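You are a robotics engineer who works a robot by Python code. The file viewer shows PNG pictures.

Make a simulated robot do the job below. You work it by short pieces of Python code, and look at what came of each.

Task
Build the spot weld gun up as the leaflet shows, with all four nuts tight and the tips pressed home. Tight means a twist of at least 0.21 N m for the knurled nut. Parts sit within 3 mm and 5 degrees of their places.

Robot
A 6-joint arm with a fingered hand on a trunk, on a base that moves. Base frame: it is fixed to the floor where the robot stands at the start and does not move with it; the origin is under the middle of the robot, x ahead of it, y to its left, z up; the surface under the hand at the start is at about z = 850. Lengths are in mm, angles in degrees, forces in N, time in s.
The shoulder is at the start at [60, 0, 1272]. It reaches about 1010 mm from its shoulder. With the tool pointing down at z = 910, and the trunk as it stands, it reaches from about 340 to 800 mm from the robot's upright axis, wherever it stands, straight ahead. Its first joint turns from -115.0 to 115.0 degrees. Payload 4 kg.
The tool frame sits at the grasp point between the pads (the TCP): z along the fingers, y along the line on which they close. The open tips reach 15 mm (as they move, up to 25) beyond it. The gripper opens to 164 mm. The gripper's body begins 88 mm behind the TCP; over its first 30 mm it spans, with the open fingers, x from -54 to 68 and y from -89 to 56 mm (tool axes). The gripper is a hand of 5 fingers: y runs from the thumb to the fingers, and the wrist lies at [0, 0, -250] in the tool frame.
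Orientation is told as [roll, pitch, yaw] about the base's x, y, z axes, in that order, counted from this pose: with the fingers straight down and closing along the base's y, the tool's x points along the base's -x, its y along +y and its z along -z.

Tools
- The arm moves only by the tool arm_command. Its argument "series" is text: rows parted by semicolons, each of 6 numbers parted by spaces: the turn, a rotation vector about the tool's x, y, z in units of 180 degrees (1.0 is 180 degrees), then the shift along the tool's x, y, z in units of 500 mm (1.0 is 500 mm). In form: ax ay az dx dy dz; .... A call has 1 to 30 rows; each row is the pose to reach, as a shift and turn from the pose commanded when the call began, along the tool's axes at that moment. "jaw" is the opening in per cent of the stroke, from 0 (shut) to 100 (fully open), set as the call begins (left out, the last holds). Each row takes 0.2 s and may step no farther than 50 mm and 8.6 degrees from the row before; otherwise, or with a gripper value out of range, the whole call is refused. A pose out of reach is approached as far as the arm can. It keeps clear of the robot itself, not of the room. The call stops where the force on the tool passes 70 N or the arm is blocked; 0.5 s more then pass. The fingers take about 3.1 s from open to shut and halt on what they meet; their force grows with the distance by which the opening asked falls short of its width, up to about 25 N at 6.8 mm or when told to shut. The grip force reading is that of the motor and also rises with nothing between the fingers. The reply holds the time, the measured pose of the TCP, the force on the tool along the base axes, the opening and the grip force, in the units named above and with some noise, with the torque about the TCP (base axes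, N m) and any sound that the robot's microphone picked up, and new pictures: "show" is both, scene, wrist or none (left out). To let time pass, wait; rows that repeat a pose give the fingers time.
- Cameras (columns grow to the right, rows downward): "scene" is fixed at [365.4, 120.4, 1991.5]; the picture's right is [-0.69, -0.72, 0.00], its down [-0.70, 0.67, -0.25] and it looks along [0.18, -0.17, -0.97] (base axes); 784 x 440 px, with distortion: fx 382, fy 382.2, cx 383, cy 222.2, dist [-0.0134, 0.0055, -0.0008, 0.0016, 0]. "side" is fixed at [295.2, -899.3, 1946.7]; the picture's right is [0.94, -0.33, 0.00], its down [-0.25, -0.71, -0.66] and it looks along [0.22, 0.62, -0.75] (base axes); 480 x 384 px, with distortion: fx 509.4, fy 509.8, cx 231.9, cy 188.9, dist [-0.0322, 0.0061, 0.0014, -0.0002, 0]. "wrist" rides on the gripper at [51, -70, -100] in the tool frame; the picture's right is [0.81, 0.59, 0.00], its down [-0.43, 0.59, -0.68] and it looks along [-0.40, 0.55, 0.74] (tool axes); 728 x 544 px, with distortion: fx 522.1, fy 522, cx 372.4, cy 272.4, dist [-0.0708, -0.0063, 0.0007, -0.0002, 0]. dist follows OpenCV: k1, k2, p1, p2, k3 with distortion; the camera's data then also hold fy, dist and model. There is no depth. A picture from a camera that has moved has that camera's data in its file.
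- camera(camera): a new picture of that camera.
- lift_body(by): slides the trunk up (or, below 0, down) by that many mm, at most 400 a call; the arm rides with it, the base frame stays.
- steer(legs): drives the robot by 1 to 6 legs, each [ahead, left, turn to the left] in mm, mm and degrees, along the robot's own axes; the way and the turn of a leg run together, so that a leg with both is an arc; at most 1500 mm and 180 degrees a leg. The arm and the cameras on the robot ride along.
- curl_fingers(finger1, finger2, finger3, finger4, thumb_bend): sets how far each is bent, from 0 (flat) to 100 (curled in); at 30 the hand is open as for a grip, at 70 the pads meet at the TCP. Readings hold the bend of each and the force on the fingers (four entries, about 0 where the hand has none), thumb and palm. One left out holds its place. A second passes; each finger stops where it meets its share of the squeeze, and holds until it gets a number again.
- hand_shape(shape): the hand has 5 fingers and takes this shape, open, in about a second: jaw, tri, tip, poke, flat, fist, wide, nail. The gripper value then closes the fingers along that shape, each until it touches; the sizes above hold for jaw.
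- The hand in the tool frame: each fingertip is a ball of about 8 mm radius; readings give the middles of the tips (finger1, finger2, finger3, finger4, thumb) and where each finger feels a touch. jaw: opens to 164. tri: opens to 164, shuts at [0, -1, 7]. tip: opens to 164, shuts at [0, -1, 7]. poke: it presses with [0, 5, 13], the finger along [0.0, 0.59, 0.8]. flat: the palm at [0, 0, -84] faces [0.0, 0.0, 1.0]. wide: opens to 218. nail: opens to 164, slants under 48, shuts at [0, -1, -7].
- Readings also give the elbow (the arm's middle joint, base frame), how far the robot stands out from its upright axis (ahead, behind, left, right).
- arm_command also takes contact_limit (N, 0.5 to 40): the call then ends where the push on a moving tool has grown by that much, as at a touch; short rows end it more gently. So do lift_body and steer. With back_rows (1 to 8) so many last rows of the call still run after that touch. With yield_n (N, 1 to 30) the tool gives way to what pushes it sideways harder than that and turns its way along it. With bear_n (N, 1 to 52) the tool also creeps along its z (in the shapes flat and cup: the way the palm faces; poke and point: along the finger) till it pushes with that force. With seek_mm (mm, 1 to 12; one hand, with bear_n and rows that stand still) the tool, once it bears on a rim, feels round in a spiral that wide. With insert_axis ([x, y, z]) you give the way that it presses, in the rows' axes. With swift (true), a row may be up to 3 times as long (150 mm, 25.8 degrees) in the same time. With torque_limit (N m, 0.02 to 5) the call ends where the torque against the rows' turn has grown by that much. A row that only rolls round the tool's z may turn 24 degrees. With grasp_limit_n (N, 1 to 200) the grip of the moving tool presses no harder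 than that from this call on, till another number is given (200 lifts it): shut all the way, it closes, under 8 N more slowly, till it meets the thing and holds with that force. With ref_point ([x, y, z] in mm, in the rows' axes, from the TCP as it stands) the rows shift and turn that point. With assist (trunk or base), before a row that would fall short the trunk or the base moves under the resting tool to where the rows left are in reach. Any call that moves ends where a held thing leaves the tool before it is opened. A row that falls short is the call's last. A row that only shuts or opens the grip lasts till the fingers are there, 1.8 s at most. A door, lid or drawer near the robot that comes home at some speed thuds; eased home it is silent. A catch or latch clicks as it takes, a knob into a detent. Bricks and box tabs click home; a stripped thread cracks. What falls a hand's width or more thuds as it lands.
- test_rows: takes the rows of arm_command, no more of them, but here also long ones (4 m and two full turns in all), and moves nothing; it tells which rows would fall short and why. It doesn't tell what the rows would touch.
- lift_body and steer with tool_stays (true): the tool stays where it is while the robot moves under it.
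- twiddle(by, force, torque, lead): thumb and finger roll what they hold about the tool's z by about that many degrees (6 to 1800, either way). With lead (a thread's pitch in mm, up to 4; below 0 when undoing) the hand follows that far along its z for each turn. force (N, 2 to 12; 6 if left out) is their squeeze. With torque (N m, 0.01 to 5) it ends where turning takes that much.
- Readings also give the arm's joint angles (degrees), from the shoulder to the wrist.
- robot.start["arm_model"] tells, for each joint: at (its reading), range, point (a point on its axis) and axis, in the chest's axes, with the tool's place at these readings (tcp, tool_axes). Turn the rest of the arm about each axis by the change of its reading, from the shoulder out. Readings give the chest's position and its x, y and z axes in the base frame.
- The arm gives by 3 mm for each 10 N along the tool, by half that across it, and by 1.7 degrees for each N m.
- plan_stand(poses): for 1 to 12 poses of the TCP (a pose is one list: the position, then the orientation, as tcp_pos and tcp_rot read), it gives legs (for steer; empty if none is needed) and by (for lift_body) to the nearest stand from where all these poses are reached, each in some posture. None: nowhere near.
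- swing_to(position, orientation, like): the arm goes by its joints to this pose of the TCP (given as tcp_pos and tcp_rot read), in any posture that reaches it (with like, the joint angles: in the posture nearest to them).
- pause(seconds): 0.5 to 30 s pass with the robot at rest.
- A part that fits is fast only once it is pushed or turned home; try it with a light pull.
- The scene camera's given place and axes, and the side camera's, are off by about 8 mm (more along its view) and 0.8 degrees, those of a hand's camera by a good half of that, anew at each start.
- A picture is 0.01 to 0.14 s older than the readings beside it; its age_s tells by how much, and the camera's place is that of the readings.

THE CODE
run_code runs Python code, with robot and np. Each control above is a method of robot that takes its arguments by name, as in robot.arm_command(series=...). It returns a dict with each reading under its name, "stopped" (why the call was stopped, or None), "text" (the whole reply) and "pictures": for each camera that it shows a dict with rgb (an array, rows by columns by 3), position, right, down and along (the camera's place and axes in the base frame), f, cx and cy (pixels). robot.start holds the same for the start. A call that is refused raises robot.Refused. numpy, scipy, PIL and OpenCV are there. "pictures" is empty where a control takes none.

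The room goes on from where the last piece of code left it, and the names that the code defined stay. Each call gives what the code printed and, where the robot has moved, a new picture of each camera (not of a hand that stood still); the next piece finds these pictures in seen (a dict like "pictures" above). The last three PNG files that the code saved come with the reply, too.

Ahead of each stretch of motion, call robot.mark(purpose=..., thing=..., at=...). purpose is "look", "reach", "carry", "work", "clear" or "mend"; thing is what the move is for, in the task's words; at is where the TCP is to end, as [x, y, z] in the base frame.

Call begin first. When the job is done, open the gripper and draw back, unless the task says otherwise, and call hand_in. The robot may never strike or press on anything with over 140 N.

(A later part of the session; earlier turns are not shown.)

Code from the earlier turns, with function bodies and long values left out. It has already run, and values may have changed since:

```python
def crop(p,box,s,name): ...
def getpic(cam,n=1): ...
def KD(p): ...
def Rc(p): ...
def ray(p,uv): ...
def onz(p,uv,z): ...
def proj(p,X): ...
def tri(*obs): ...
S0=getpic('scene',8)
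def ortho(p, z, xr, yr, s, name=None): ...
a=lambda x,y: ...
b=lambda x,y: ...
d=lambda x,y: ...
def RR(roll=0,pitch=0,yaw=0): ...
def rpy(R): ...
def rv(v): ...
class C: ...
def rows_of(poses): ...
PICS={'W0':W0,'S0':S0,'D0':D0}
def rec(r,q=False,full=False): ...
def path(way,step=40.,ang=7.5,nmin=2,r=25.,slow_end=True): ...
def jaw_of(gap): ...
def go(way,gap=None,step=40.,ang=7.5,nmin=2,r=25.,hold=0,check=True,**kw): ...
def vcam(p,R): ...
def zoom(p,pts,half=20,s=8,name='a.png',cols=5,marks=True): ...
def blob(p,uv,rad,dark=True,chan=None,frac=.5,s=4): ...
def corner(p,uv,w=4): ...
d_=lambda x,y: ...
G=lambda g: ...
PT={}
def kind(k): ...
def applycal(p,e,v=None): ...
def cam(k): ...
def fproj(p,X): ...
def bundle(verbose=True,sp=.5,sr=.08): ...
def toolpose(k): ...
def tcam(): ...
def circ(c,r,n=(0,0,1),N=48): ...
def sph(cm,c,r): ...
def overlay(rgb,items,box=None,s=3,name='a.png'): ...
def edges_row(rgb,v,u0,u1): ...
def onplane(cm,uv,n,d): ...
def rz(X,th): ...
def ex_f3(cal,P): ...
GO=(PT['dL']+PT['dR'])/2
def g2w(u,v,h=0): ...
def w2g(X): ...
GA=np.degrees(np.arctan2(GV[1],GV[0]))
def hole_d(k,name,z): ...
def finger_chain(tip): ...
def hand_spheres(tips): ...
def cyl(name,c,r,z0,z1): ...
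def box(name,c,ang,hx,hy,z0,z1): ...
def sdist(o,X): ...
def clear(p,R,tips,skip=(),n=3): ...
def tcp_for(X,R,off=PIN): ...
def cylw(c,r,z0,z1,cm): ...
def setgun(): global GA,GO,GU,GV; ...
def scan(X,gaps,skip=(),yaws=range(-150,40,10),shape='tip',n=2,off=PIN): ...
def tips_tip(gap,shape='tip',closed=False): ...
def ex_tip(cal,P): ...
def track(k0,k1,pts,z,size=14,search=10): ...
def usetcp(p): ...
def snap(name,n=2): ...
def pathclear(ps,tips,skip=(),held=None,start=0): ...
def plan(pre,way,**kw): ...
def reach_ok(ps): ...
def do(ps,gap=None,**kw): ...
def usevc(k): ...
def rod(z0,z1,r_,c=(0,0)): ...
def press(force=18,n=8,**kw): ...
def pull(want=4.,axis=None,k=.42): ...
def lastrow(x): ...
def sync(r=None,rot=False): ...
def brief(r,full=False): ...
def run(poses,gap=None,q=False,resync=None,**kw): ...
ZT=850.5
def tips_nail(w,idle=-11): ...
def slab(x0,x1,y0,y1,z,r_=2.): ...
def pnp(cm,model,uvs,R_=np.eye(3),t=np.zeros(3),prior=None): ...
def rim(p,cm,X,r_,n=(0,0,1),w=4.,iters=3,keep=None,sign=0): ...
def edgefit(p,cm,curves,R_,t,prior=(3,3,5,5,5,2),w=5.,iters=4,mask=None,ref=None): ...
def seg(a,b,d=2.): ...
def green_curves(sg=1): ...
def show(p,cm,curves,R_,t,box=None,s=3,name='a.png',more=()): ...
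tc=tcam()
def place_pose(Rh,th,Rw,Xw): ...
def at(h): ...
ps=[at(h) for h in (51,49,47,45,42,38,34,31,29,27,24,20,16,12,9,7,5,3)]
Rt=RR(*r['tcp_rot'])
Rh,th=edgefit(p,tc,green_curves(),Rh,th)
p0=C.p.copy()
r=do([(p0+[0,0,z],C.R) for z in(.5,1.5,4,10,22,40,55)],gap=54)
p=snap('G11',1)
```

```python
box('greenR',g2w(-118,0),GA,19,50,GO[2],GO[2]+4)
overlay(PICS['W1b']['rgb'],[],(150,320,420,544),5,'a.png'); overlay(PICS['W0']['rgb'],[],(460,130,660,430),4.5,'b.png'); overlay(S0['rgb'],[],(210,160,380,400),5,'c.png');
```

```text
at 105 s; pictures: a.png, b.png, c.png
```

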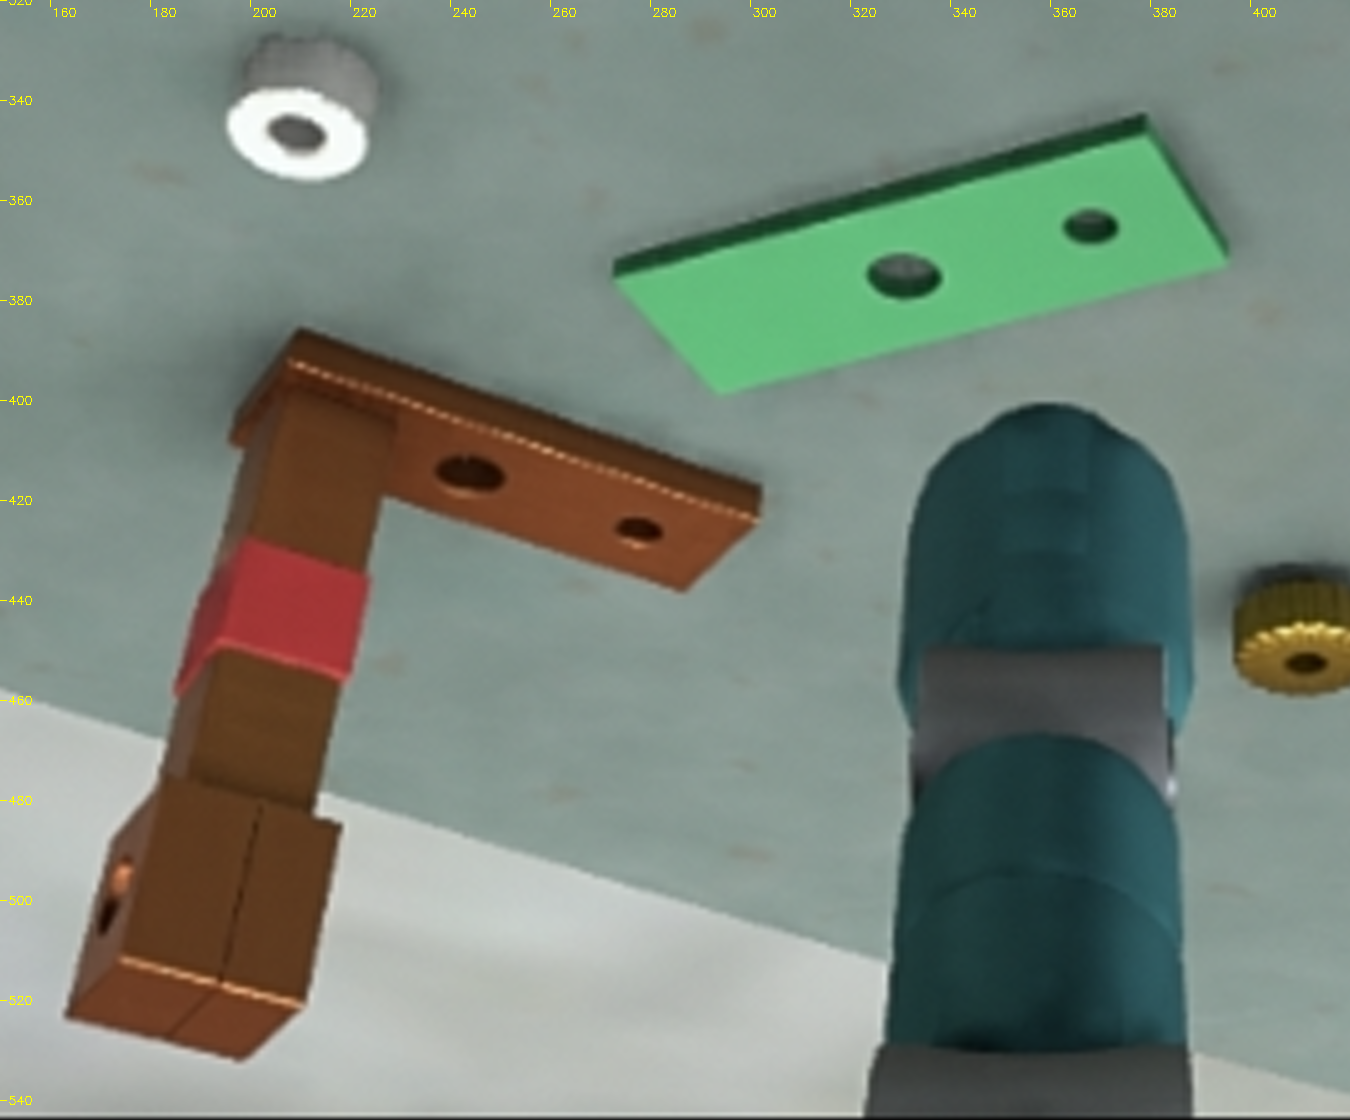

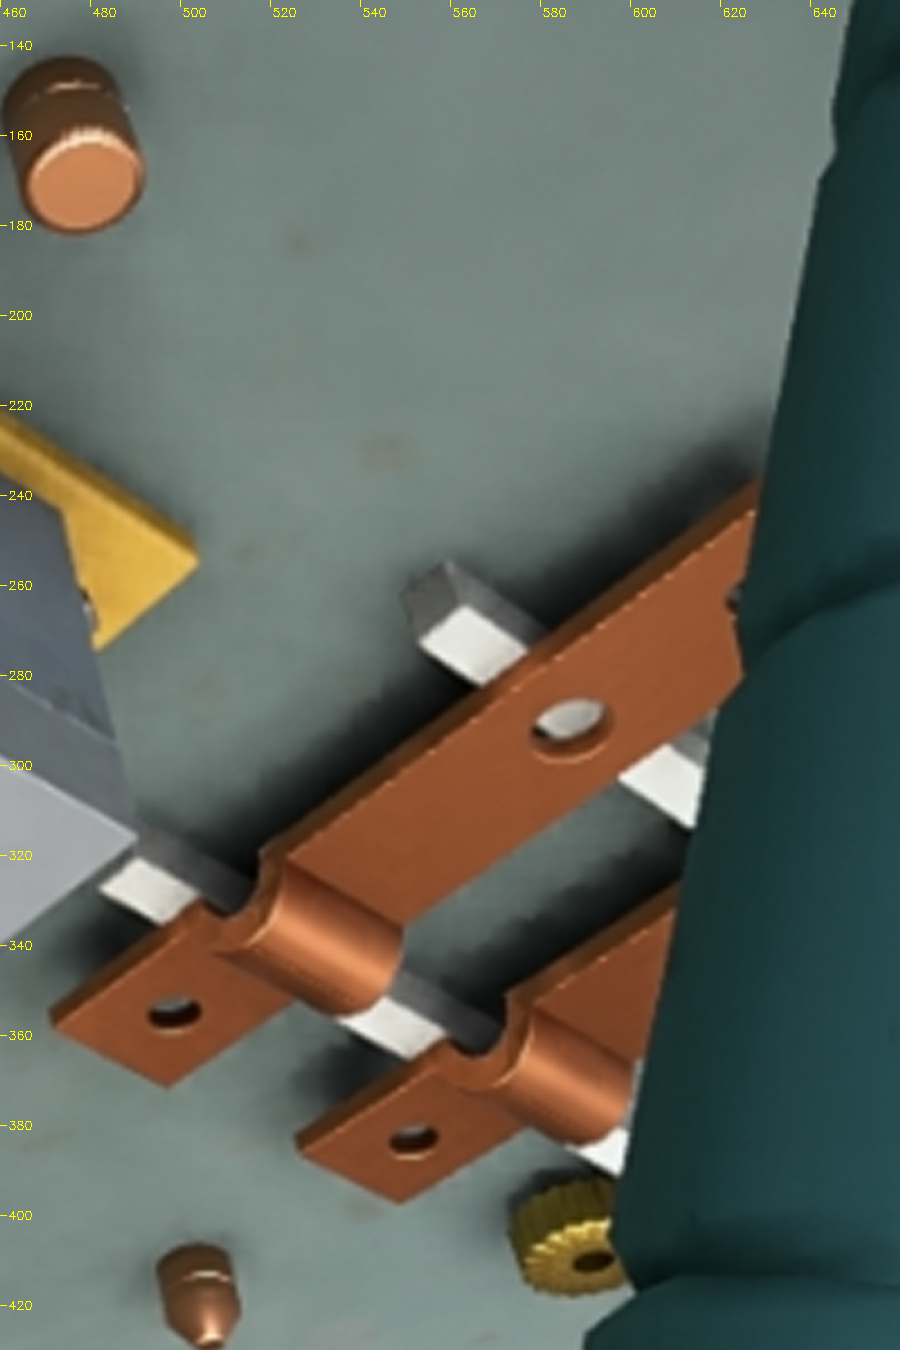

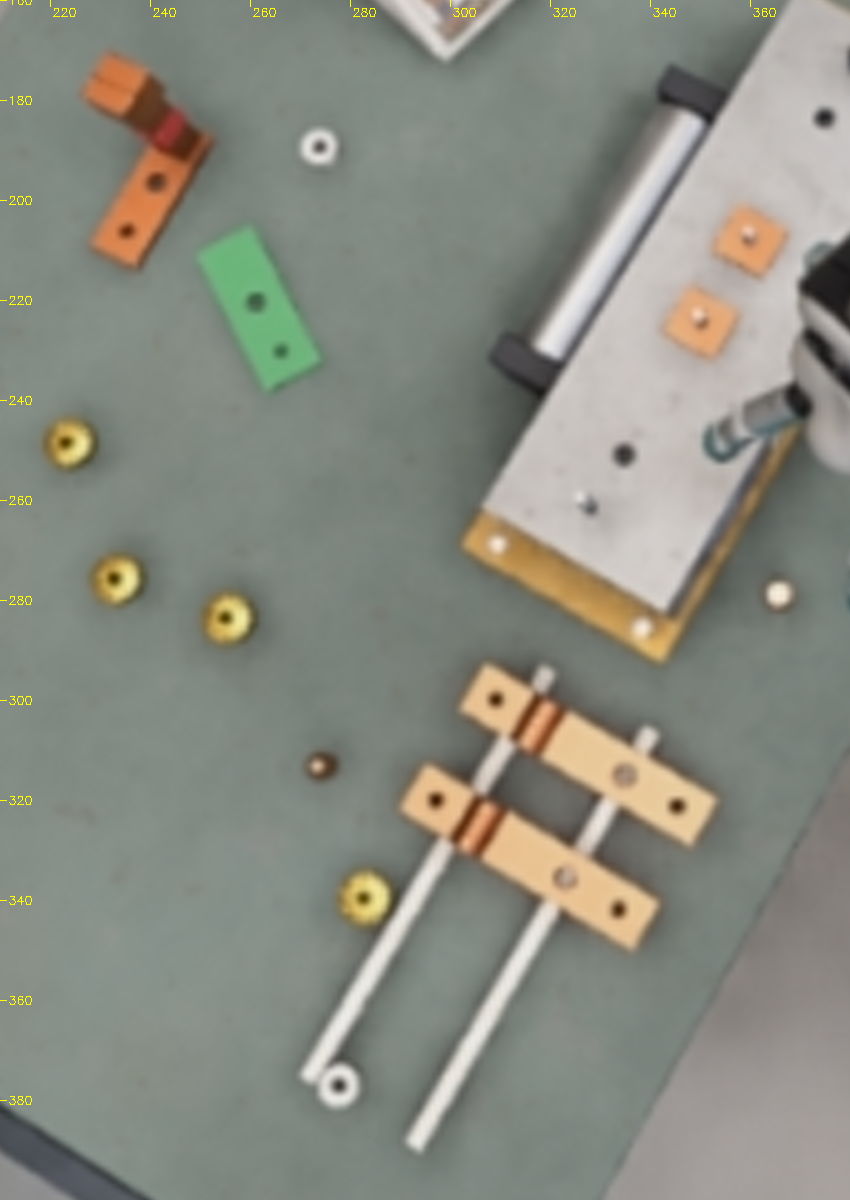

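```python
cS,c0,c1,cD=cam('S0'),cam('W0'),cam('W1b'),cam('D0')
M_={'aR1':[(cS,(241.3,196.4)),(c1,(243.8,415))],'aR2':[(cS,(235.3,206.2)),(c1,(277.8,426))],'aRtop':[(cS,(233.3,176.4)),(c1,(187,521.7))],
'aRc1':[(cS,(252.6,187.5)),(c1,(207.8,392.5))],'aRc2':[(cS,(237.8,213.6)),(c1,(301.5,424))],'aRc3':[(cS,(228,209)),(c1,(286.7,438))],
'n1':[(cS,(223.2,248.5)),(c1,(411,452.5))],'n2':[(cS,(232.9,275.7)),(c1,(500.3,437))],'n3':[(cS,(255.1,283.5)),(c1,(548,399.5))],'n4':[(cS,(282.6,339.6)),(c0,(591.5,410))],
'tipF':[(cS,(365.7,278.7)),(c0,(478.3,171.3))],'tipP':[(cS,(273.3,313)),(c0,(506.7,428.5))],
's1a':[(cS,(309.2,299.8)),(c0,(498.6,355))],'s1b':[(cS,(335,314.9)),(c0,(587,292.2))],'s2a':[(cS,(297.3,320)),(c0,(551.8,383))],'rail':[(cS,(338.3,305.3)),(c0,(553,272.5))]}
for k,o in M_.items(): PT[k],e_=tri(*o); print(k,PT[k].round(1),e_)
for k,uv,z in(('s1c',(345.5,321.2),PT['s1b'][2]),('s2b',(323,335.5),PT['s1b'][2]),('s2c',(333.7,341.7),PT['s1b'][2]),('wash2',(277.7,377),862),('r1a',(319.8,293.7),862),('r1b',(271.6,375.8),862),('r2a',(340.4,305.8),862),('r2b',(292.7,389.5),862)): PT[k]=onz(cS,uv,z); print(k,PT[k].round(1))
def ang(v): return np.degrees(np.arctan2(v[1],v[0]))
def unit(v): v=np.array(v,float); return v/np.linalg.norm(v)
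eR=unit((PT['aR2']-PT['aR1'])*[1,1,0]); print(ang(eR),[(k,((PT[k]-PT['aR1'])@eR).round(1),np.cross(eR,PT[k]-PT['aR1'])[2].round(1)) for k in('aRtop','aRc1','aRc2','aRc3')])
box('armRfoot',PT['aR1']+eR*4,ang(eR),49,16,ZT,ZT+8); box('armR',PT['aR1']-eR*30,ang(eR),15,15,ZT,966)
for k in('n1','n2','n3','n4'): cyl(k,PT[k],14,ZT,ZT+12)
for k in('wash','wash2'): cyl(k,PT[k],11,ZT,ZT+12)
for k in('tipF','tipP'): cyl(k,PT[k],8.5,ZT,PT[k][2])
eg=unit((PT['g2']-PT['g1'])*[1,1,0]); print(ang(eg))
for s in(3,10,17,24,30):
    for ps_ in(ang(eg)-180,ang(eg)-360):
        R=RR(0,0,ps_); p_=tcp_for(np.r_[(PT['g1']+eg*s)[:2],852.5],R,[0,-4,0]); print(s,round(ps_),clear(p_,R,tips_nail(46),skip=('table',),n=2),clear(p_,R,[[100,-33,0]]+tips_nail(38)[1:3]+[[-100,-33,0],tips_nail(38)[4]],skip=('table',),n=2))
```

```text
aR1 [926.9 214.2 857.4] [array([0., 0.]), array([-0.,  0.])]
aR2 [915.  247.8 856.8] [array([0., 0.]), array([-0.,  0.])]
aRtop [936.5 186.  964.6] [array([-0. ,  0.2]), array([-0.6,  0.1])]
aRc1 [925.7 169.6 857.6] [array([-0. , -0.2]), array([ 0.7, -0.1])]
aRc2 [890.6 256.2 858.9] [array([-0.1, -0.3]), array([ 0.8, -0.3])]
aRc3 [923.9 270.1 856.3] [array([-0., -0.]), array([ 0., -0.])]
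n1 [832.5 355.9 864.2] [array([-0. , -0.1]), array([ 0.3, -0.1])]
n2 [747.8 385.2 863.4] [array([0., 0.]), array([-0.,  0.])]
n3 [684.1 351.  864.8] [array([0., 0.]), array([-0.1,  0.1])]
n4 [506.9 393.4 864.7] [array([-0. , -0.1]), array([ 0.2, -0.1])]
tipF [470.9 103.4 869.9] [array([-0.1, -0.1]), array([ 0.5, -0.3])]
tipP [580.9 364.5 870. ] [array([-0., -0.]), array([ 0., -0.])]
s1a [538.9 264.7 866.8] [array([-0., -0.]), array([ 0.2, -0.1])]
s1b [455.5 238.2 867.5] [array([-0.1, -0.1]), array([ 0.3, -0.2])]
s2a [519.3 327.1 866.7] [array([-0.1, -0.1]), array([ 0.3, -0.1])]
rail [469.5 213.8 859.5] [array([0. , 0.1]), array([-0.2,  0.1])]
s1c [421.5 227.8 867.5]
s2b [436.  301.2 867.5]
s2c [402.5 290.1 867.5]
wash2 [439.2 468.9 862. ]
r1a [531.5 231.1 862. ]
r1b [453.3 479.5 862. ]
r2a [464.2 210.1 862. ]
r2b [385.4 459.3 862. ]
109.4913359950922 [('aRtop', np.float64(-29.9), np.float64(0.4)), ('aRc1', np.float64(-41.7), np.float64(16.0)), ('aRc2', np.float64(51.7), np.float64(20.1)), ('aRc3', np.float64(53.7), np.float64(-15.8))]
166.89757635521468
3 -13 [(-1.8, 'armR', 'f4.2'), (-0.6, 'armRfoot', 'f4.2')] [(4.9, 'armRfoot', 'f4.2'), (5.9, 'armR', 'f4.2')]
3 -193 [(-3.5, 'armRfoot', 'f1.2'), (12.2, 'armR', 'f1.2')] [(-11.2, 'armRfoot', 'f1.2'), (16.2, 'armR', 'f1.2')]
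10 -13 [(2.6, 'armR', 'f4.2'), (2.8, 'armRfoot', 'f4.2')] [(10.8, 'armRfoot', 'f4.2'), (11.8, 'armR', 'f4.2')]
10 -193 [(-3.5, 'armRfoot', 'f1.2'), (16.0, 'armR', 'f1.2')] [(-11.2, 'armRfoot', 'f1.2'), (19.9, 'armR', 'f1.2')]
17 -13 [(8.2, 'armRfoot', 'f4.2'), (8.5, 'armR', 'f4.2')] [(16.7, 'armRfoot', 'f4.2'), (17.7, 'armR', 'f4.2')]
17 -193 [(-3.5, 'armRfoot', 'f1.2'), (19.7, 'armR', 'f1.2')] [(-11.2, 'armRfoot', 'f1.2'), (23.7, 'armR', 'f1.2')]
24 -13 [(13.9, 'armRfoot', 'f4.2'), (14.4, 'armR', 'f4.2')] [(22.6, 'armRfoot', 'f4.2'), (23.6, 'armR', 'f4.2')]
24 -193 [(-3.5, 'armRfoot', 'f1.2'), (23.5, 'armR', 'f1.2')] [(-8.5, 'armRfoot', 'f1.2'), (27.5, 'armR', 'f1.2')]
30 -13 [(18.9, 'armRfoot', 'f4.2'), (19.4, 'armR', 'f4.2')] [(27.6, 'armRfoot', 'f4.2'), (28.6, 'armR', 'f4.2')]
30 -193 [(-3.5, 'armRfoot', 'f1.2'), (26.7, 'armR', 'f1.2')] [(-3.5, 'armRfoot', 'f1.2'), (31.2, 'armR', 'f1.2')]
at 105 s; pictures: none, as the robot has not moved
```

```python
Rg=RR(0,0,ang(eg)-180); NOFF=np.array([0,-3.6,0])
tp=tcp_for(np.r_[(PT['g1']+eg*28)[:2],885],Rg,NOFF)
ps=plan([],[(C.p+[10,25,22],C.R),(tp+[-30,0,115],Rg),(tp,Rg)],r=50,step=42)
print(pathclear(ps,tips_nail(47)))
robot.mark(purpose='reach',thing='left green insulating plate',at=[805,225,853])
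r=do(ps,gap=53); p=snap('G12',2); c=cam('G12')
Rm,tm=edgefit(p,c,green_curves(-1),Rg,PT['g1'],prior=(.3,.3,3,3,3,.7),w=8)
show(p,c,green_curves(-1),Rm,tm,None,2,'a.png'); print(rpy(Rm))
```

```text
[(17.9, 'armR', 'f4.2', 12), (33.3, 'table', 'f5.2', 12), (34.0, 'studR', 'f3.2', 0), (39.9, 'dowR', 'f5.2', 0)]
t=108.4 pos [798.5, 226.8, 883.9] rot [0.0, 0.1, -13.2] F [-0.1, -0.3, 1.0] T [0.0, 0.01, -0.02] gap 54.3 gf 0.0 ff [0.0, 0.0, 0.0, 0.0, 0.0, 0.1]
    miss [ 0.3 -0.8 -1.1] [ 0.   0.1 -0.1]
edgefit n 214 rot [ 0.14  0.11 -0.13] t [825.02 216.32 854.18] med 0.18 sd [0.3  0.22 0.11 0.14 0.09 0.24]
[  0.11   0.13 -13.23]
at 108 s; pictures: scene, wrist, side, a.png
```

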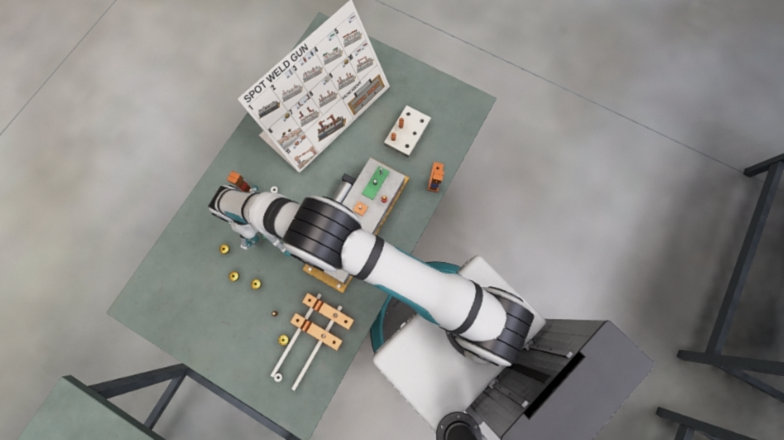

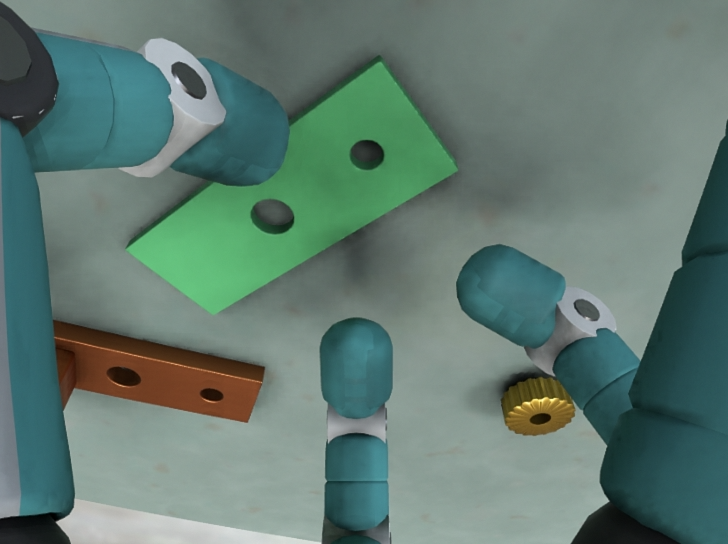

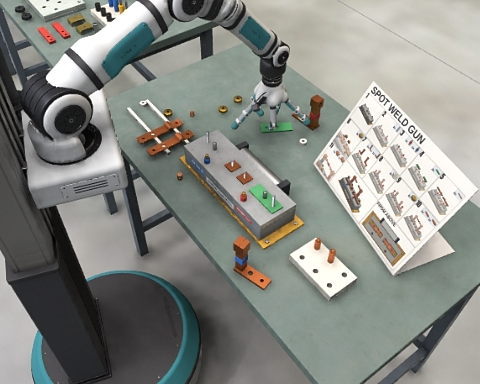

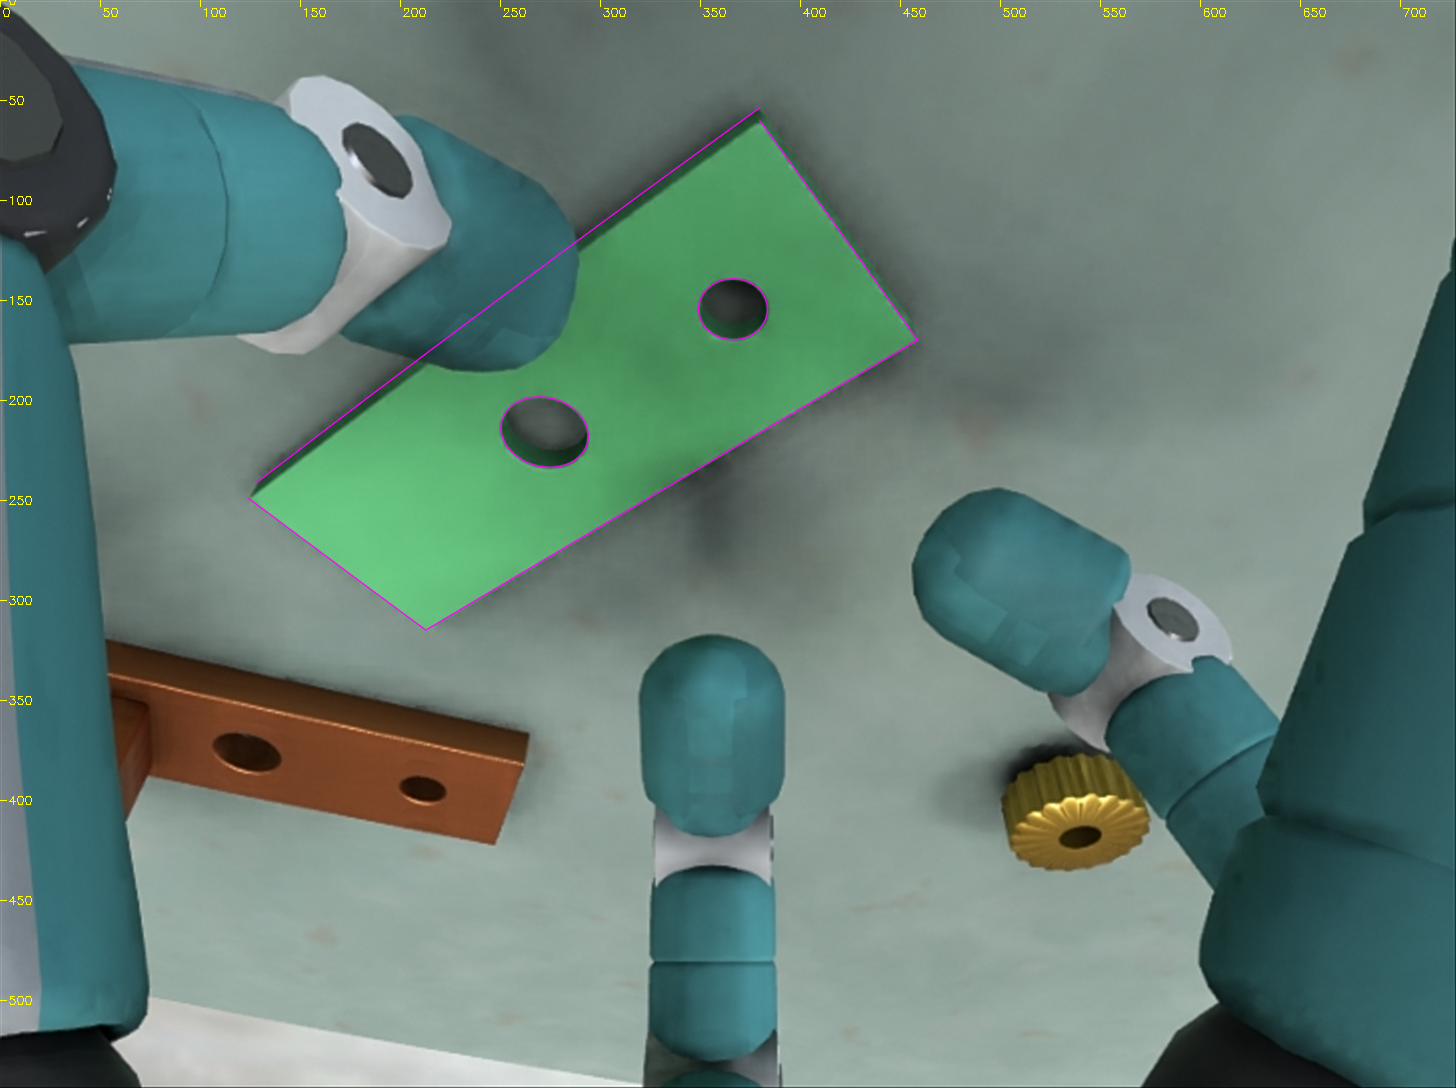

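```python
xy=tcp_for(tm+eg*20,Rg,[0,-3.7,0])[:2]
r=go([(np.r_[xy,864],Rg)],step=8,nmin=4)
r=go([(np.r_[xy,848],Rg)],step=3,contact_limit=3); print(r['fingertips']); snap('G13',1)
assert r['stopped'] and r['tcp_pos'][2]<857.5 and all(t is None or t[2]>2 for t in r.get('touch',[]))
r=run([(C.p,C.R)]*3,gap=0,bear_n=3,grasp_limit_n=7); print(r['fingertips'],r['bend']); snap('G14',1)
r=rec(robot.curl_fingers(finger1=0,finger4=0)); print(r['fingertips'],r['bend'])
```

```text
t=109.9 pos [809.3, 225.2, 863.3] rot [0.0, 0.1, -13.2] F [-0.6, 0.4, 0.1] T [0.01, 0.01, 0.0] gap 54.3 gf 0.1 ff [0.0, 0.0, 0.0, 0.1, 0.1, 0.0]
    miss [ 2.9  0.7 -0.7] [ 0.   0.1 -0.1]
t=111.6 pos [807.3, 224.3, 854.3] rot [-0.1, 0.1, -13.2] F [0.7, 0.4, 0.2] T [0.02, -0.01, 0.0] gap 53.7 gf 0.1 ff [0.0, 0.1, 0.3, 0.1, 0.1, 0.0]
   STOPPED: stopped in row 6: the force on the tool changed by as much as was asked; the commanded pose now lies on the row's line, as far along as the tool got
    miss [ 0.9 -0.2  6.3] [-0.1  0.1 -0.1]
[[113.0, -36.1, -10.9], [21.5, 27.9, -3.8], [-21.7, 28.0, -4.1], [-113.4, -37.4, -11.2], [-0.3, -34.8, -4.2]]
t=114.1 pos [806.5, 224.8, 855.8] rot [0.0, 0.0, -13.2] F [-0.1, 0.6, 7.0] T [-0.01, 0.02, -0.01] gap 4.6 gf 0.7 ff [0.0, 0.0, 0.0, 0.0, 0.0, 0.1]
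    mean force : [-0.51, 0.48, 3.74]
    miss [-0.4  0.2  1.5] [ 0.   0.  -0.1]
[[113.0, -36.1, -10.9], [2.3, 3.1, -7.8], [-11.6, 14.9, -7.9], [-113.4, -37.4, -11.2], [-0.2, -9.3, -7.4]] [0.0, 76.0, 71.0, 0.0, 64.0]
t=115.0 pos [806.5, 224.7, 855.8] rot [0.0, 0.1, -13.2] F [-1.6, 0.3, 6.2] T [0.04, -0.01, 0.02] gap 100.4 gf 0.1 ff [0.0, 0.0, 0.0, 0.0, 0.0, 0.1]
    mean force : [-1.32, 0.3, 6.97]
[[111.8, -36.3, -10.3], [2.3, 3.1, -7.8], [-11.6, 14.9, -7.9], [-113.8, -37.4, -12.2], [-0.2, -9.3, -7.4]] [0.0, 76.0, 71.0, 0.0, 64.0]
at 115 s; pictures: scene, wrist, side
```

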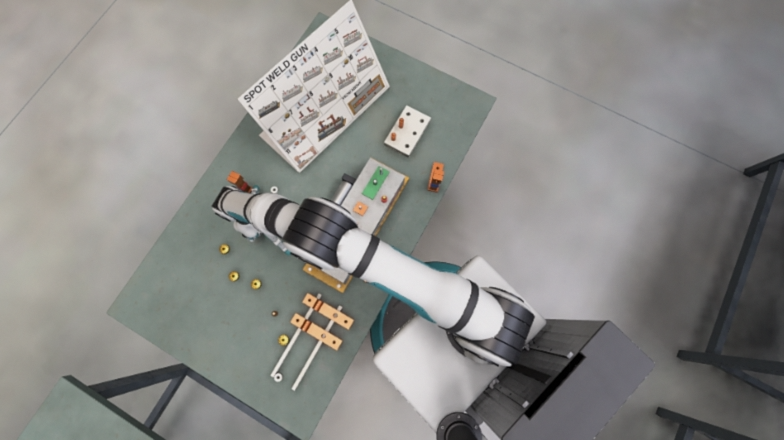

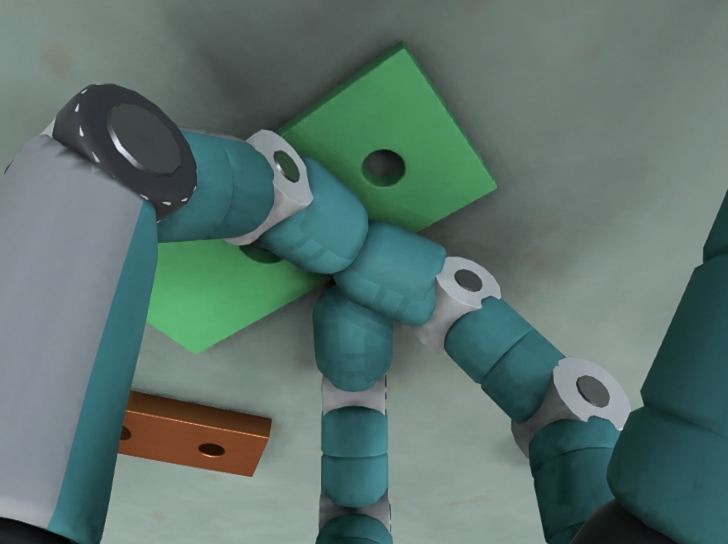

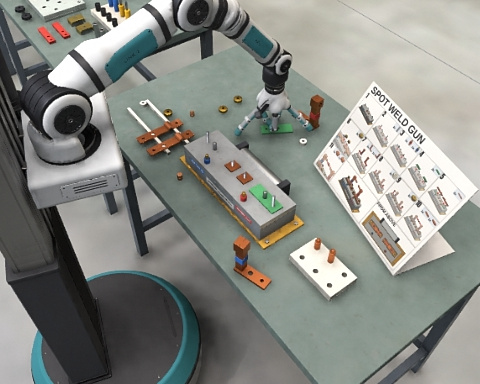

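```python
robot.mark(purpose='mend',thing='left green insulating plate: grip anew',at=[806,224,853])
r=run([(np.r_[xy,858],Rg),(np.r_[xy,861],Rg)])
r=run([(C.p,C.R)],gap=48); print(r['fingertips'])
p=snap('G15',2); c=cam('G15')
Rm,tm=edgefit(p,c,green_curves(-1),Rg,tm,prior=(.3,.3,3,3,3,.5),w=8); print(rpy(Rm))
Rt=RR(*r['tcp_rot']); print('grip point in tool',Rt.T@(tm+eg*20-r['tcp_pos']))
```

```text
t=115.9 pos [806.6, 224.2, 860.4] rot [0.0, 0.1, -13.2] F [0.6, -0.3, -0.1] T [0.01, 0.02, 0.01] gap 100.3 gf 0.1 ff [0.0, 0.0, 0.1, 0.0, 0.0, 0.1]
    miss [ 0.2 -0.3 -0.6] [ 0.   0.1 -0.1]
t=117.1 pos [806.9, 224.2, 860.5] rot [0.0, 0.1, -13.2] F [0.6, 0.1, -0.5] T [-0.03, -0.02, 0.01] gap 48.5 gf 0.0 ff [0.1, 0.0, 0.0, 0.0, 0.0, 0.1]
    mean force : [0.03, 0.2, 0.18]
    miss [ 0.4 -0.1 -0.2] [ 0.   0.1 -0.1]
[[110.6, -36.7, -9.5], [19.5, 25.8, -7.2], [-18.7, 26.1, -7.7], [-112.7, -37.7, -10.8], [-0.1, -32.2, -7.7]]
edgefit n 42 rot [ 0.12 -0.14  0.01] t [824.28 217.75 854.51] med 0.21 sd [0.5  0.61 0.44 0.3  0.44 0.68]
[  0.14  -0.11 -13.09]
grip point in tool [ 1.6  -2.35  5.99]
at 117 s; pictures: scene, wrist, side
```

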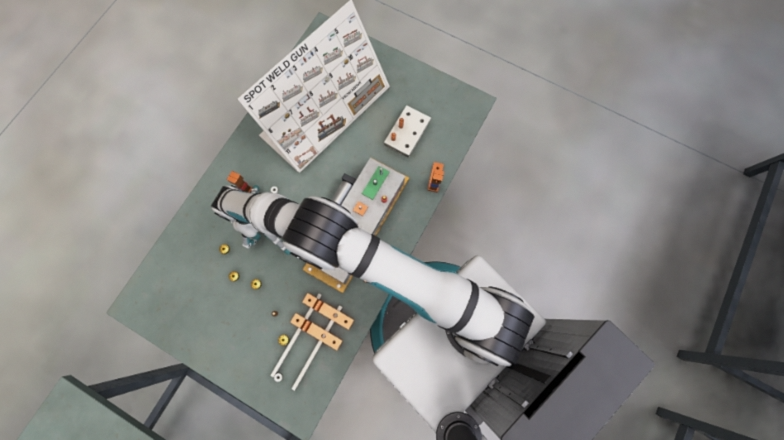

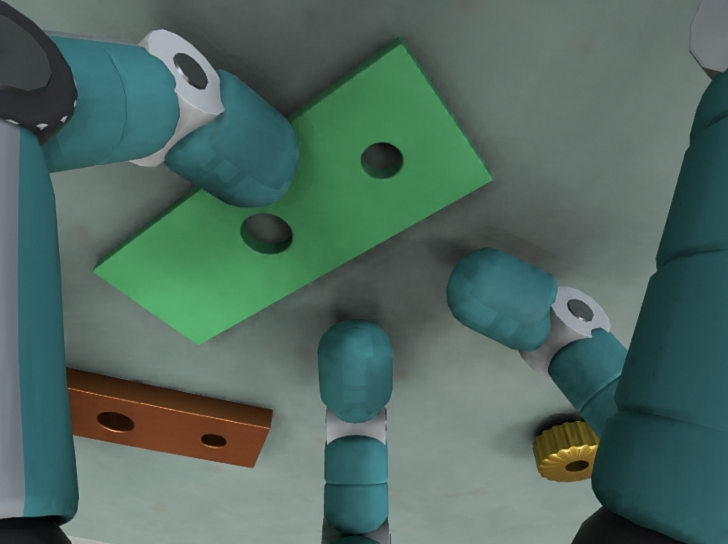

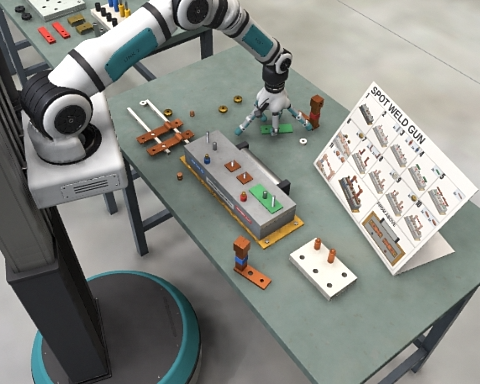

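```python
h1=onz(c,blob(p,(267,233),34,chan=G,frac=.35)[0],854.4); h2=onz(c,blob(p,(382,160),28,chan=G,frac=.35)[0],854.4); print(h1,h2,ang(h2-h1))
Rm,tm=edgefit(p,c,green_curves(-1),RR(0,0,ang(h2-h1)-180),h1,prior=(.3,.3,3,3,3,.5),w=5); print(rpy(Rm))
eg=Rm[:,0]; print('grip point in tool',Rt.T@(tm+eg*20-r['tcp_pos']))
show(p,c,green_curves(-1),Rm,tm,None,2,'a.png')
```

```text
[821.99 208.3  854.4 ] [787.81 216.54 854.4 ] 166.45512105095088
edgefit n 209 rot [0.07 0.17 0.1 ] t [821.9  208.22 854.86] med 0.21 sd [0.21 0.18 0.09 0.09 0.06 0.16]
[  0.03   0.19 -13.45]
grip point in tool [  1.74 -12.05   5.58]
at 117 s; pictures: a.png
```

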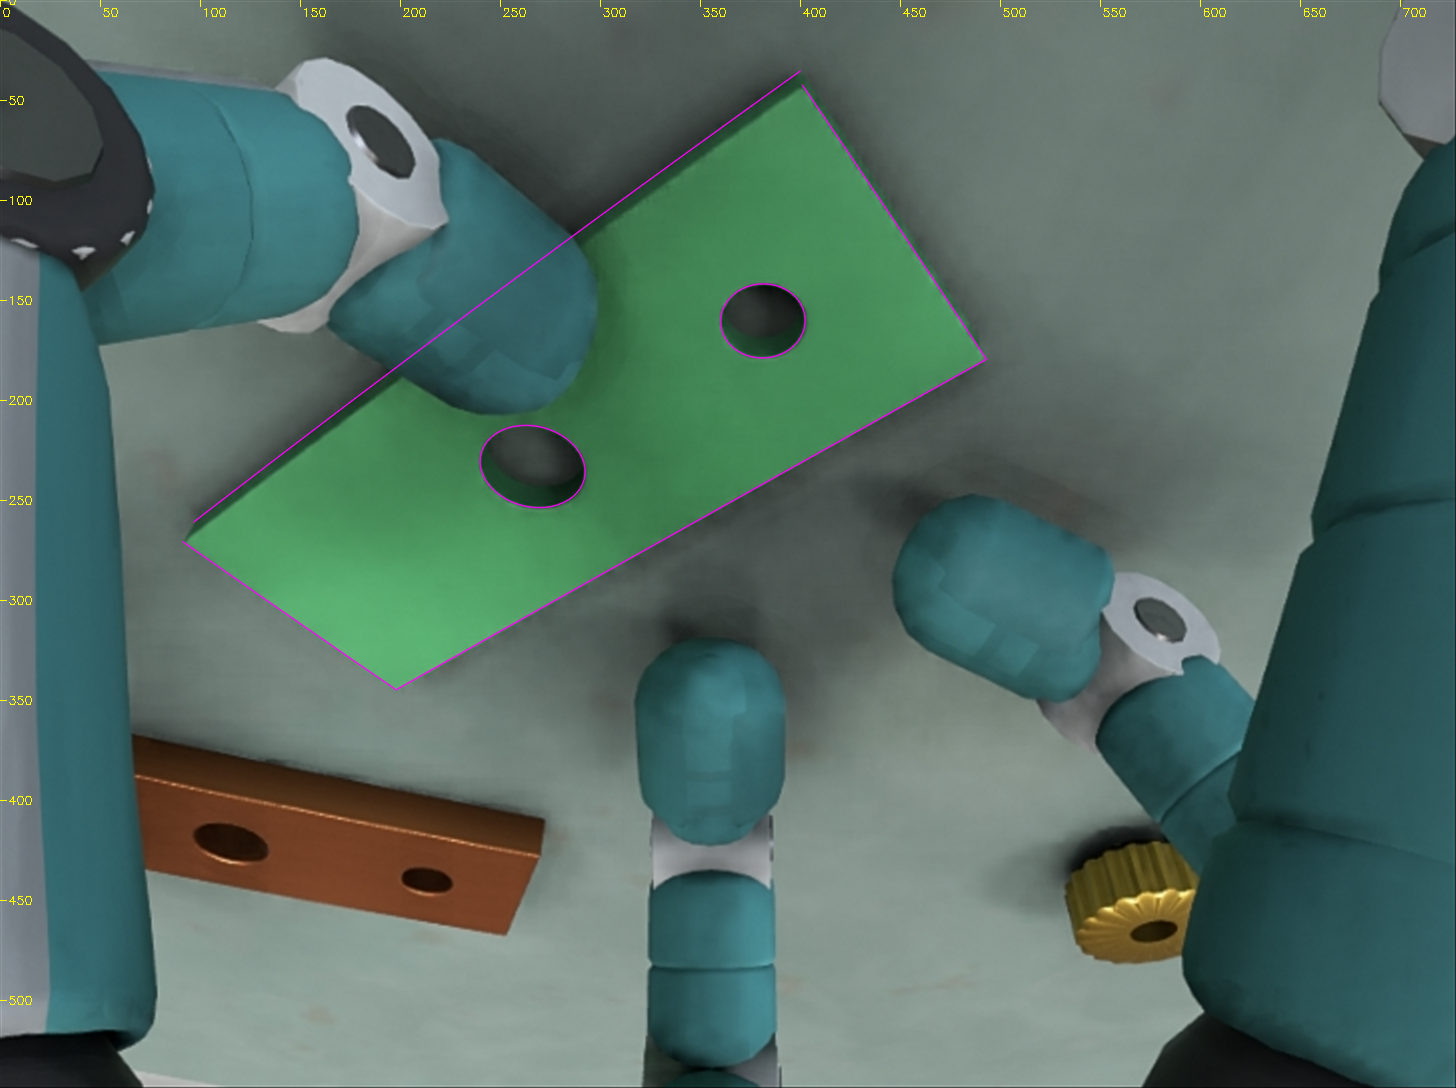

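```python
Rg=RR(0,0,ang(eg)-180); xy=tcp_for(tm+eg*20,Rg,[0,-3.2,0])[:2]
print(clear(np.r_[xy,852],Rg,C.last['fingertips'],skip=('table',)))
r=go([(np.r_[xy,859],Rg)],step=4,nmin=3); p=snap('G16',1); c=cam('G16')
Rm,tm=edgefit(p,c,green_curves(-1),Rm,tm,prior=(.3,.3,3,3,3,.5),w=5); Rt=RR(*r['tcp_rot']); gp=Rt.T@(tm+eg*20-r['tcp_pos']); print('grip point in tool',gp)
xy=(C.p+Rt@[0,gp[1]+3.2,0])[:2] if abs(gp[1]+3.2)>.8 else C.p[:2]
r=do([(np.r_[xy,z],Rg) for z in(857,855,853.5,852,850.5,849,847.5)],contact_limit=3); print(r['fingertips'])
```

```text
[(18.3, 'armRfoot', 'f4.2'), (18.9, 'armR', 'f4.2'), (21.9, 'wash', 'f4.2')]
t=117.9 pos [802.8, 217.0, 859.5] rot [0.0, 0.1, -13.3] F [-0.3, 0.5, -0.2] T [0.03, 0.04, -0.01] gap 48.5 gf 0.0 ff [0.1, 0.1, 0.0, 0.0, 0.1, 0.0]
    miss [-0.4  1.   0.5] [0.  0.1 0.1]
edgefit n 214 rot [ 0.19  0.01 -0.06] t [821.19 208.86 855.4 ] med 0.24 sd [0.25 0.17 0.1  0.1  0.08 0.16]
grip point in tool [ 0.22 -3.64  4.04]
t=119.9 pos [803.4, 216.4, 850.4] rot [-0.1, 0.1, -13.3] F [0.7, 0.4, 1.0] T [0.0, -0.01, 0.04] gap 48.3 gf 0.1 ff [0.0, 0.9, 0.0, 0.1, 0.2, 0.0]
   STOPPED: stopped in row 7: the force on the tool changed by as much as was asked; the commanded pose now lies on the row's line, as far along as the tool got
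    touch : [None, [14.0, 23.9, 0.0], None, None, None]
    miss [ 0.4 -0.   2.9] [-0.1  0.1  0.1]
[[110.6, -36.7, -9.5], [18.8, 25.6, -8.4], [-18.7, 26.1, -7.7], [-112.7, -37.7, -10.8], [-0.1, -32.2, -7.7]]
at 120 s; pictures: scene, wrist, side
```

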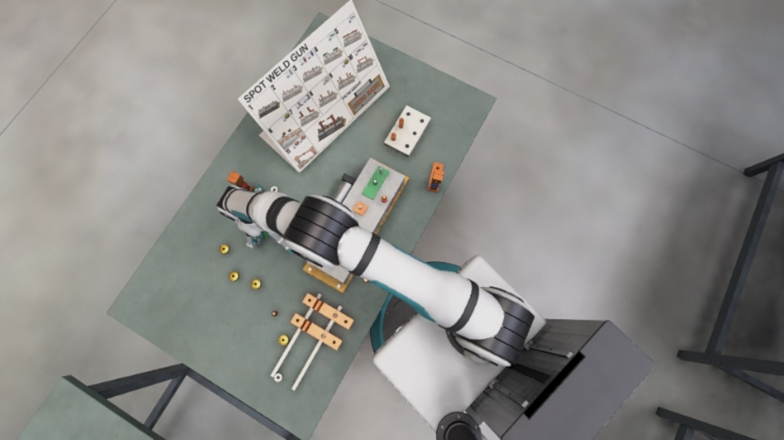

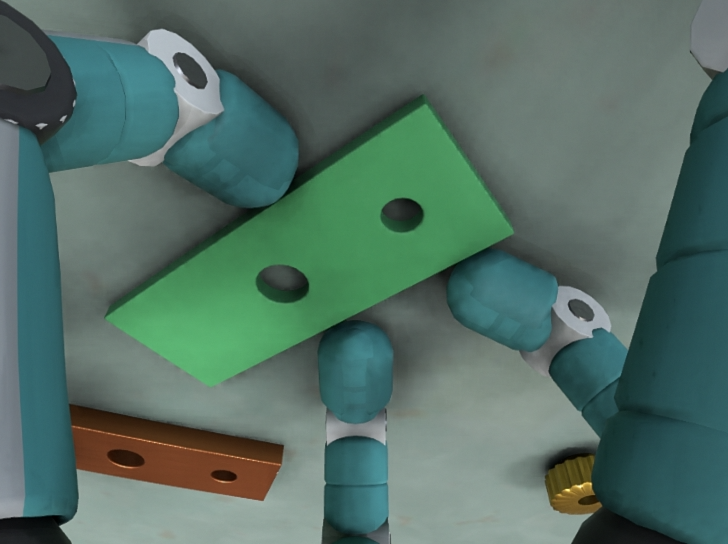

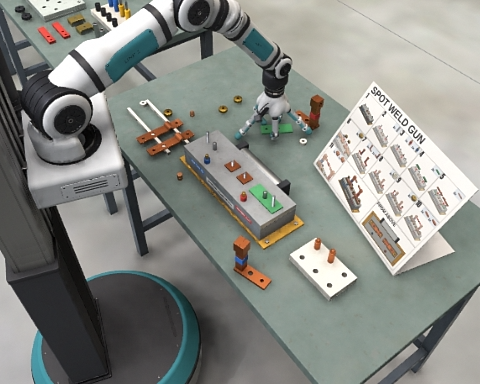

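```python
r=run([(C.p,C.R)]*3,bear_n=3.5)
r=run([(C.p,C.R)]*2,gap=0,bear_n=3.5,grasp_limit_n=6); print(r['fingertips'],r['bend'])
assert 33<r['finger_gap']<42
r=rec(robot.curl_fingers(finger1=0,finger4=0)); print(r['fingertips'],r['bend'])
```

```text
t=121.0 pos [803.7, 216.5, 850.2] rot [0.0, 0.1, -13.3] F [-0.5, 0.8, 5.3] T [-0.01, 0.02, 0.0] gap 48.7 gf 0.1 ff [0.0, 1.2, 1.9, 0.0, 2.0, 0.0]
    mean force : [-0.51, -0.15, 3.47]
    touch : [None, [16.7, 22.2, 0.6], [-16.6, 22.7, 0.1], None, [0.4, -28.6, 0.0]]
    miss [ 0.7  0.1 -0.2] [0.  0.1 0.1]
t=121.9 pos [804.6, 216.8, 850.9] rot [-0.1, 0.1, -13.3] F [0.0, -0.4, 2.3] T [0.01, 0.0, -0.02] gap 39.3 gf 6.2 ff [0.3, 2.5, 2.8, 0.1, 4.6, 0.0]
    mean force : [0.02, 0.44, 3.31]
    touch : [None, [15.3, 17.1, -1.6], [-15.4, 16.8, -0.8], None, [-0.3, -22.4, -5.6]]
    miss [1.6 0.4 2.3] [-0.1  0.1  0.1]
[[109.0, -35.0, -7.3], [16.6, 22.2, -7.4], [-16.4, 22.0, -8.1], [-111.3, -36.8, -10.2], [0.0, -27.7, -7.8]] [8.0, 66.0, 66.0, 0.0, 54.0]
t=122.8 pos [804.4, 216.7, 850.8] rot [-0.1, 0.1, -13.3] F [-0.2, -0.5, 3.4] T [0.02, -0.05, 0.01] gap 94.8 gf 6.2 ff [0.0, 3.1, 3.3, 0.1, 6.4, 0.1]
    mean force : [0.15, -0.51, 3.12]
    touch : [None, [16.5, 17.3, -1.5], [-15.4, 16.9, -1.8], None, [-0.3, -22.0, -3.7]]
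[[110.1, -35.0, -8.6], [15.0, 22.1, -7.7], [-15.6, 23.0, -8.0], [-113.0, -36.0, -10.1], [-0.1, -26.9, -7.5]] [8.0, 66.0, 66.0, 0.0, 55.0]
at 123 s; pictures: scene, wrist, side
```

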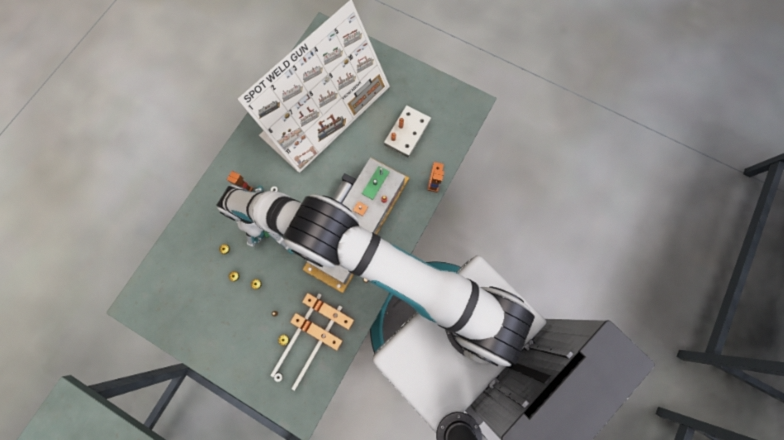

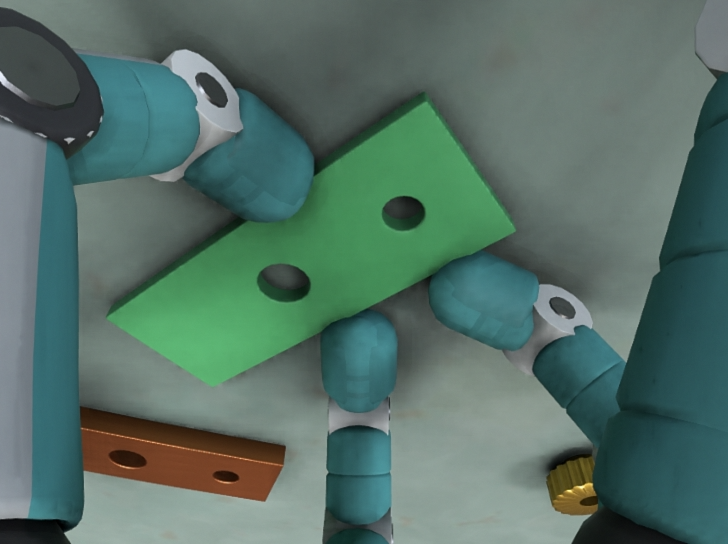

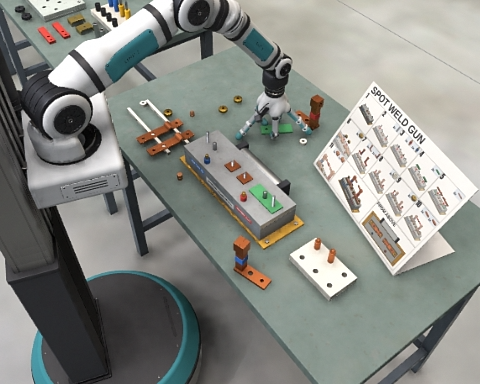

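```python
hb=np.array([-19.,-3.2,0]); Rp=RR(0,0,GA-90)
p0=C.p.copy(); tp=tcp_for(np.r_[PT['dL'][:2],978],Rp,hb)
ps=plan([(p0+[0,0,z],C.R) for z in(3,9,17,27)],[(p0+[-35,-5,150],RR(0,0,-25)),(tp+[15,5,25],Rp),(tp,Rp)],r=50,step=40)
print(pathclear(ps,tips_nail(38,-8),held=slab(-67,33,-23,16,-2),start=3))
robot.mark(purpose='carry',thing='left green insulating plate',at=[581,135,925])
r=do(ps); p=snap('G17',2); c=cam('G17')
Rh,th=edgefit(p,tc,green_curves(-1),np.eye(3),np.array([-18.5,-3.2,-3.8]),w=9,iters=5)
show(p,tc,green_curves(-1),Rh,th,None,2,'a.png',[(c,circ(g2w(150,0,0),4),(255,255,0)),(c,circ(g2w(150,0,43.5),3),(255,255,0)),(c,circ(PT['dL'],6.3),(255,255,0))])
```

```text
[(10.3, 'studL', 'held', 15), (18.5, 'armR', 'f4.2', 3), (18.8, 'table', 'f2.2', 3), (28.3, 'dowL', 'held', 15)]
t=124.8 pos [784.0, 213.2, 937.8] rot [0.0, -0.2, -19.7] F [0.3, -0.6, -0.2] T [0.04, -0.02, -0.01] gap 98.2 gf 0.1 ff [0.1, 0.0, 0.0, 0.1, 0.1, 0.0]
   STOPPED: stopped in row 8: the held thing left the tool; the commanded pose is now the measured one
    miss [202.8  78.6 -40.2] [-0.1 -0.1 53.1]
edgefit n 31 rot [ 6.83  0.6  -0.01] t [-15.45  -6.15 -10.02] med 0.67 sd [2.66 1.49 0.79 2.01 1.35 2.5 ]
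code15:17: RuntimeWarning: invalid value encountered in cast
  else: cv2.polylines(t,[np.round(uv*16).astype('i4')],False,col,1,cv2.LINE_AA,4)
at 125 s; pictures: scene, wrist, side, a.png
```

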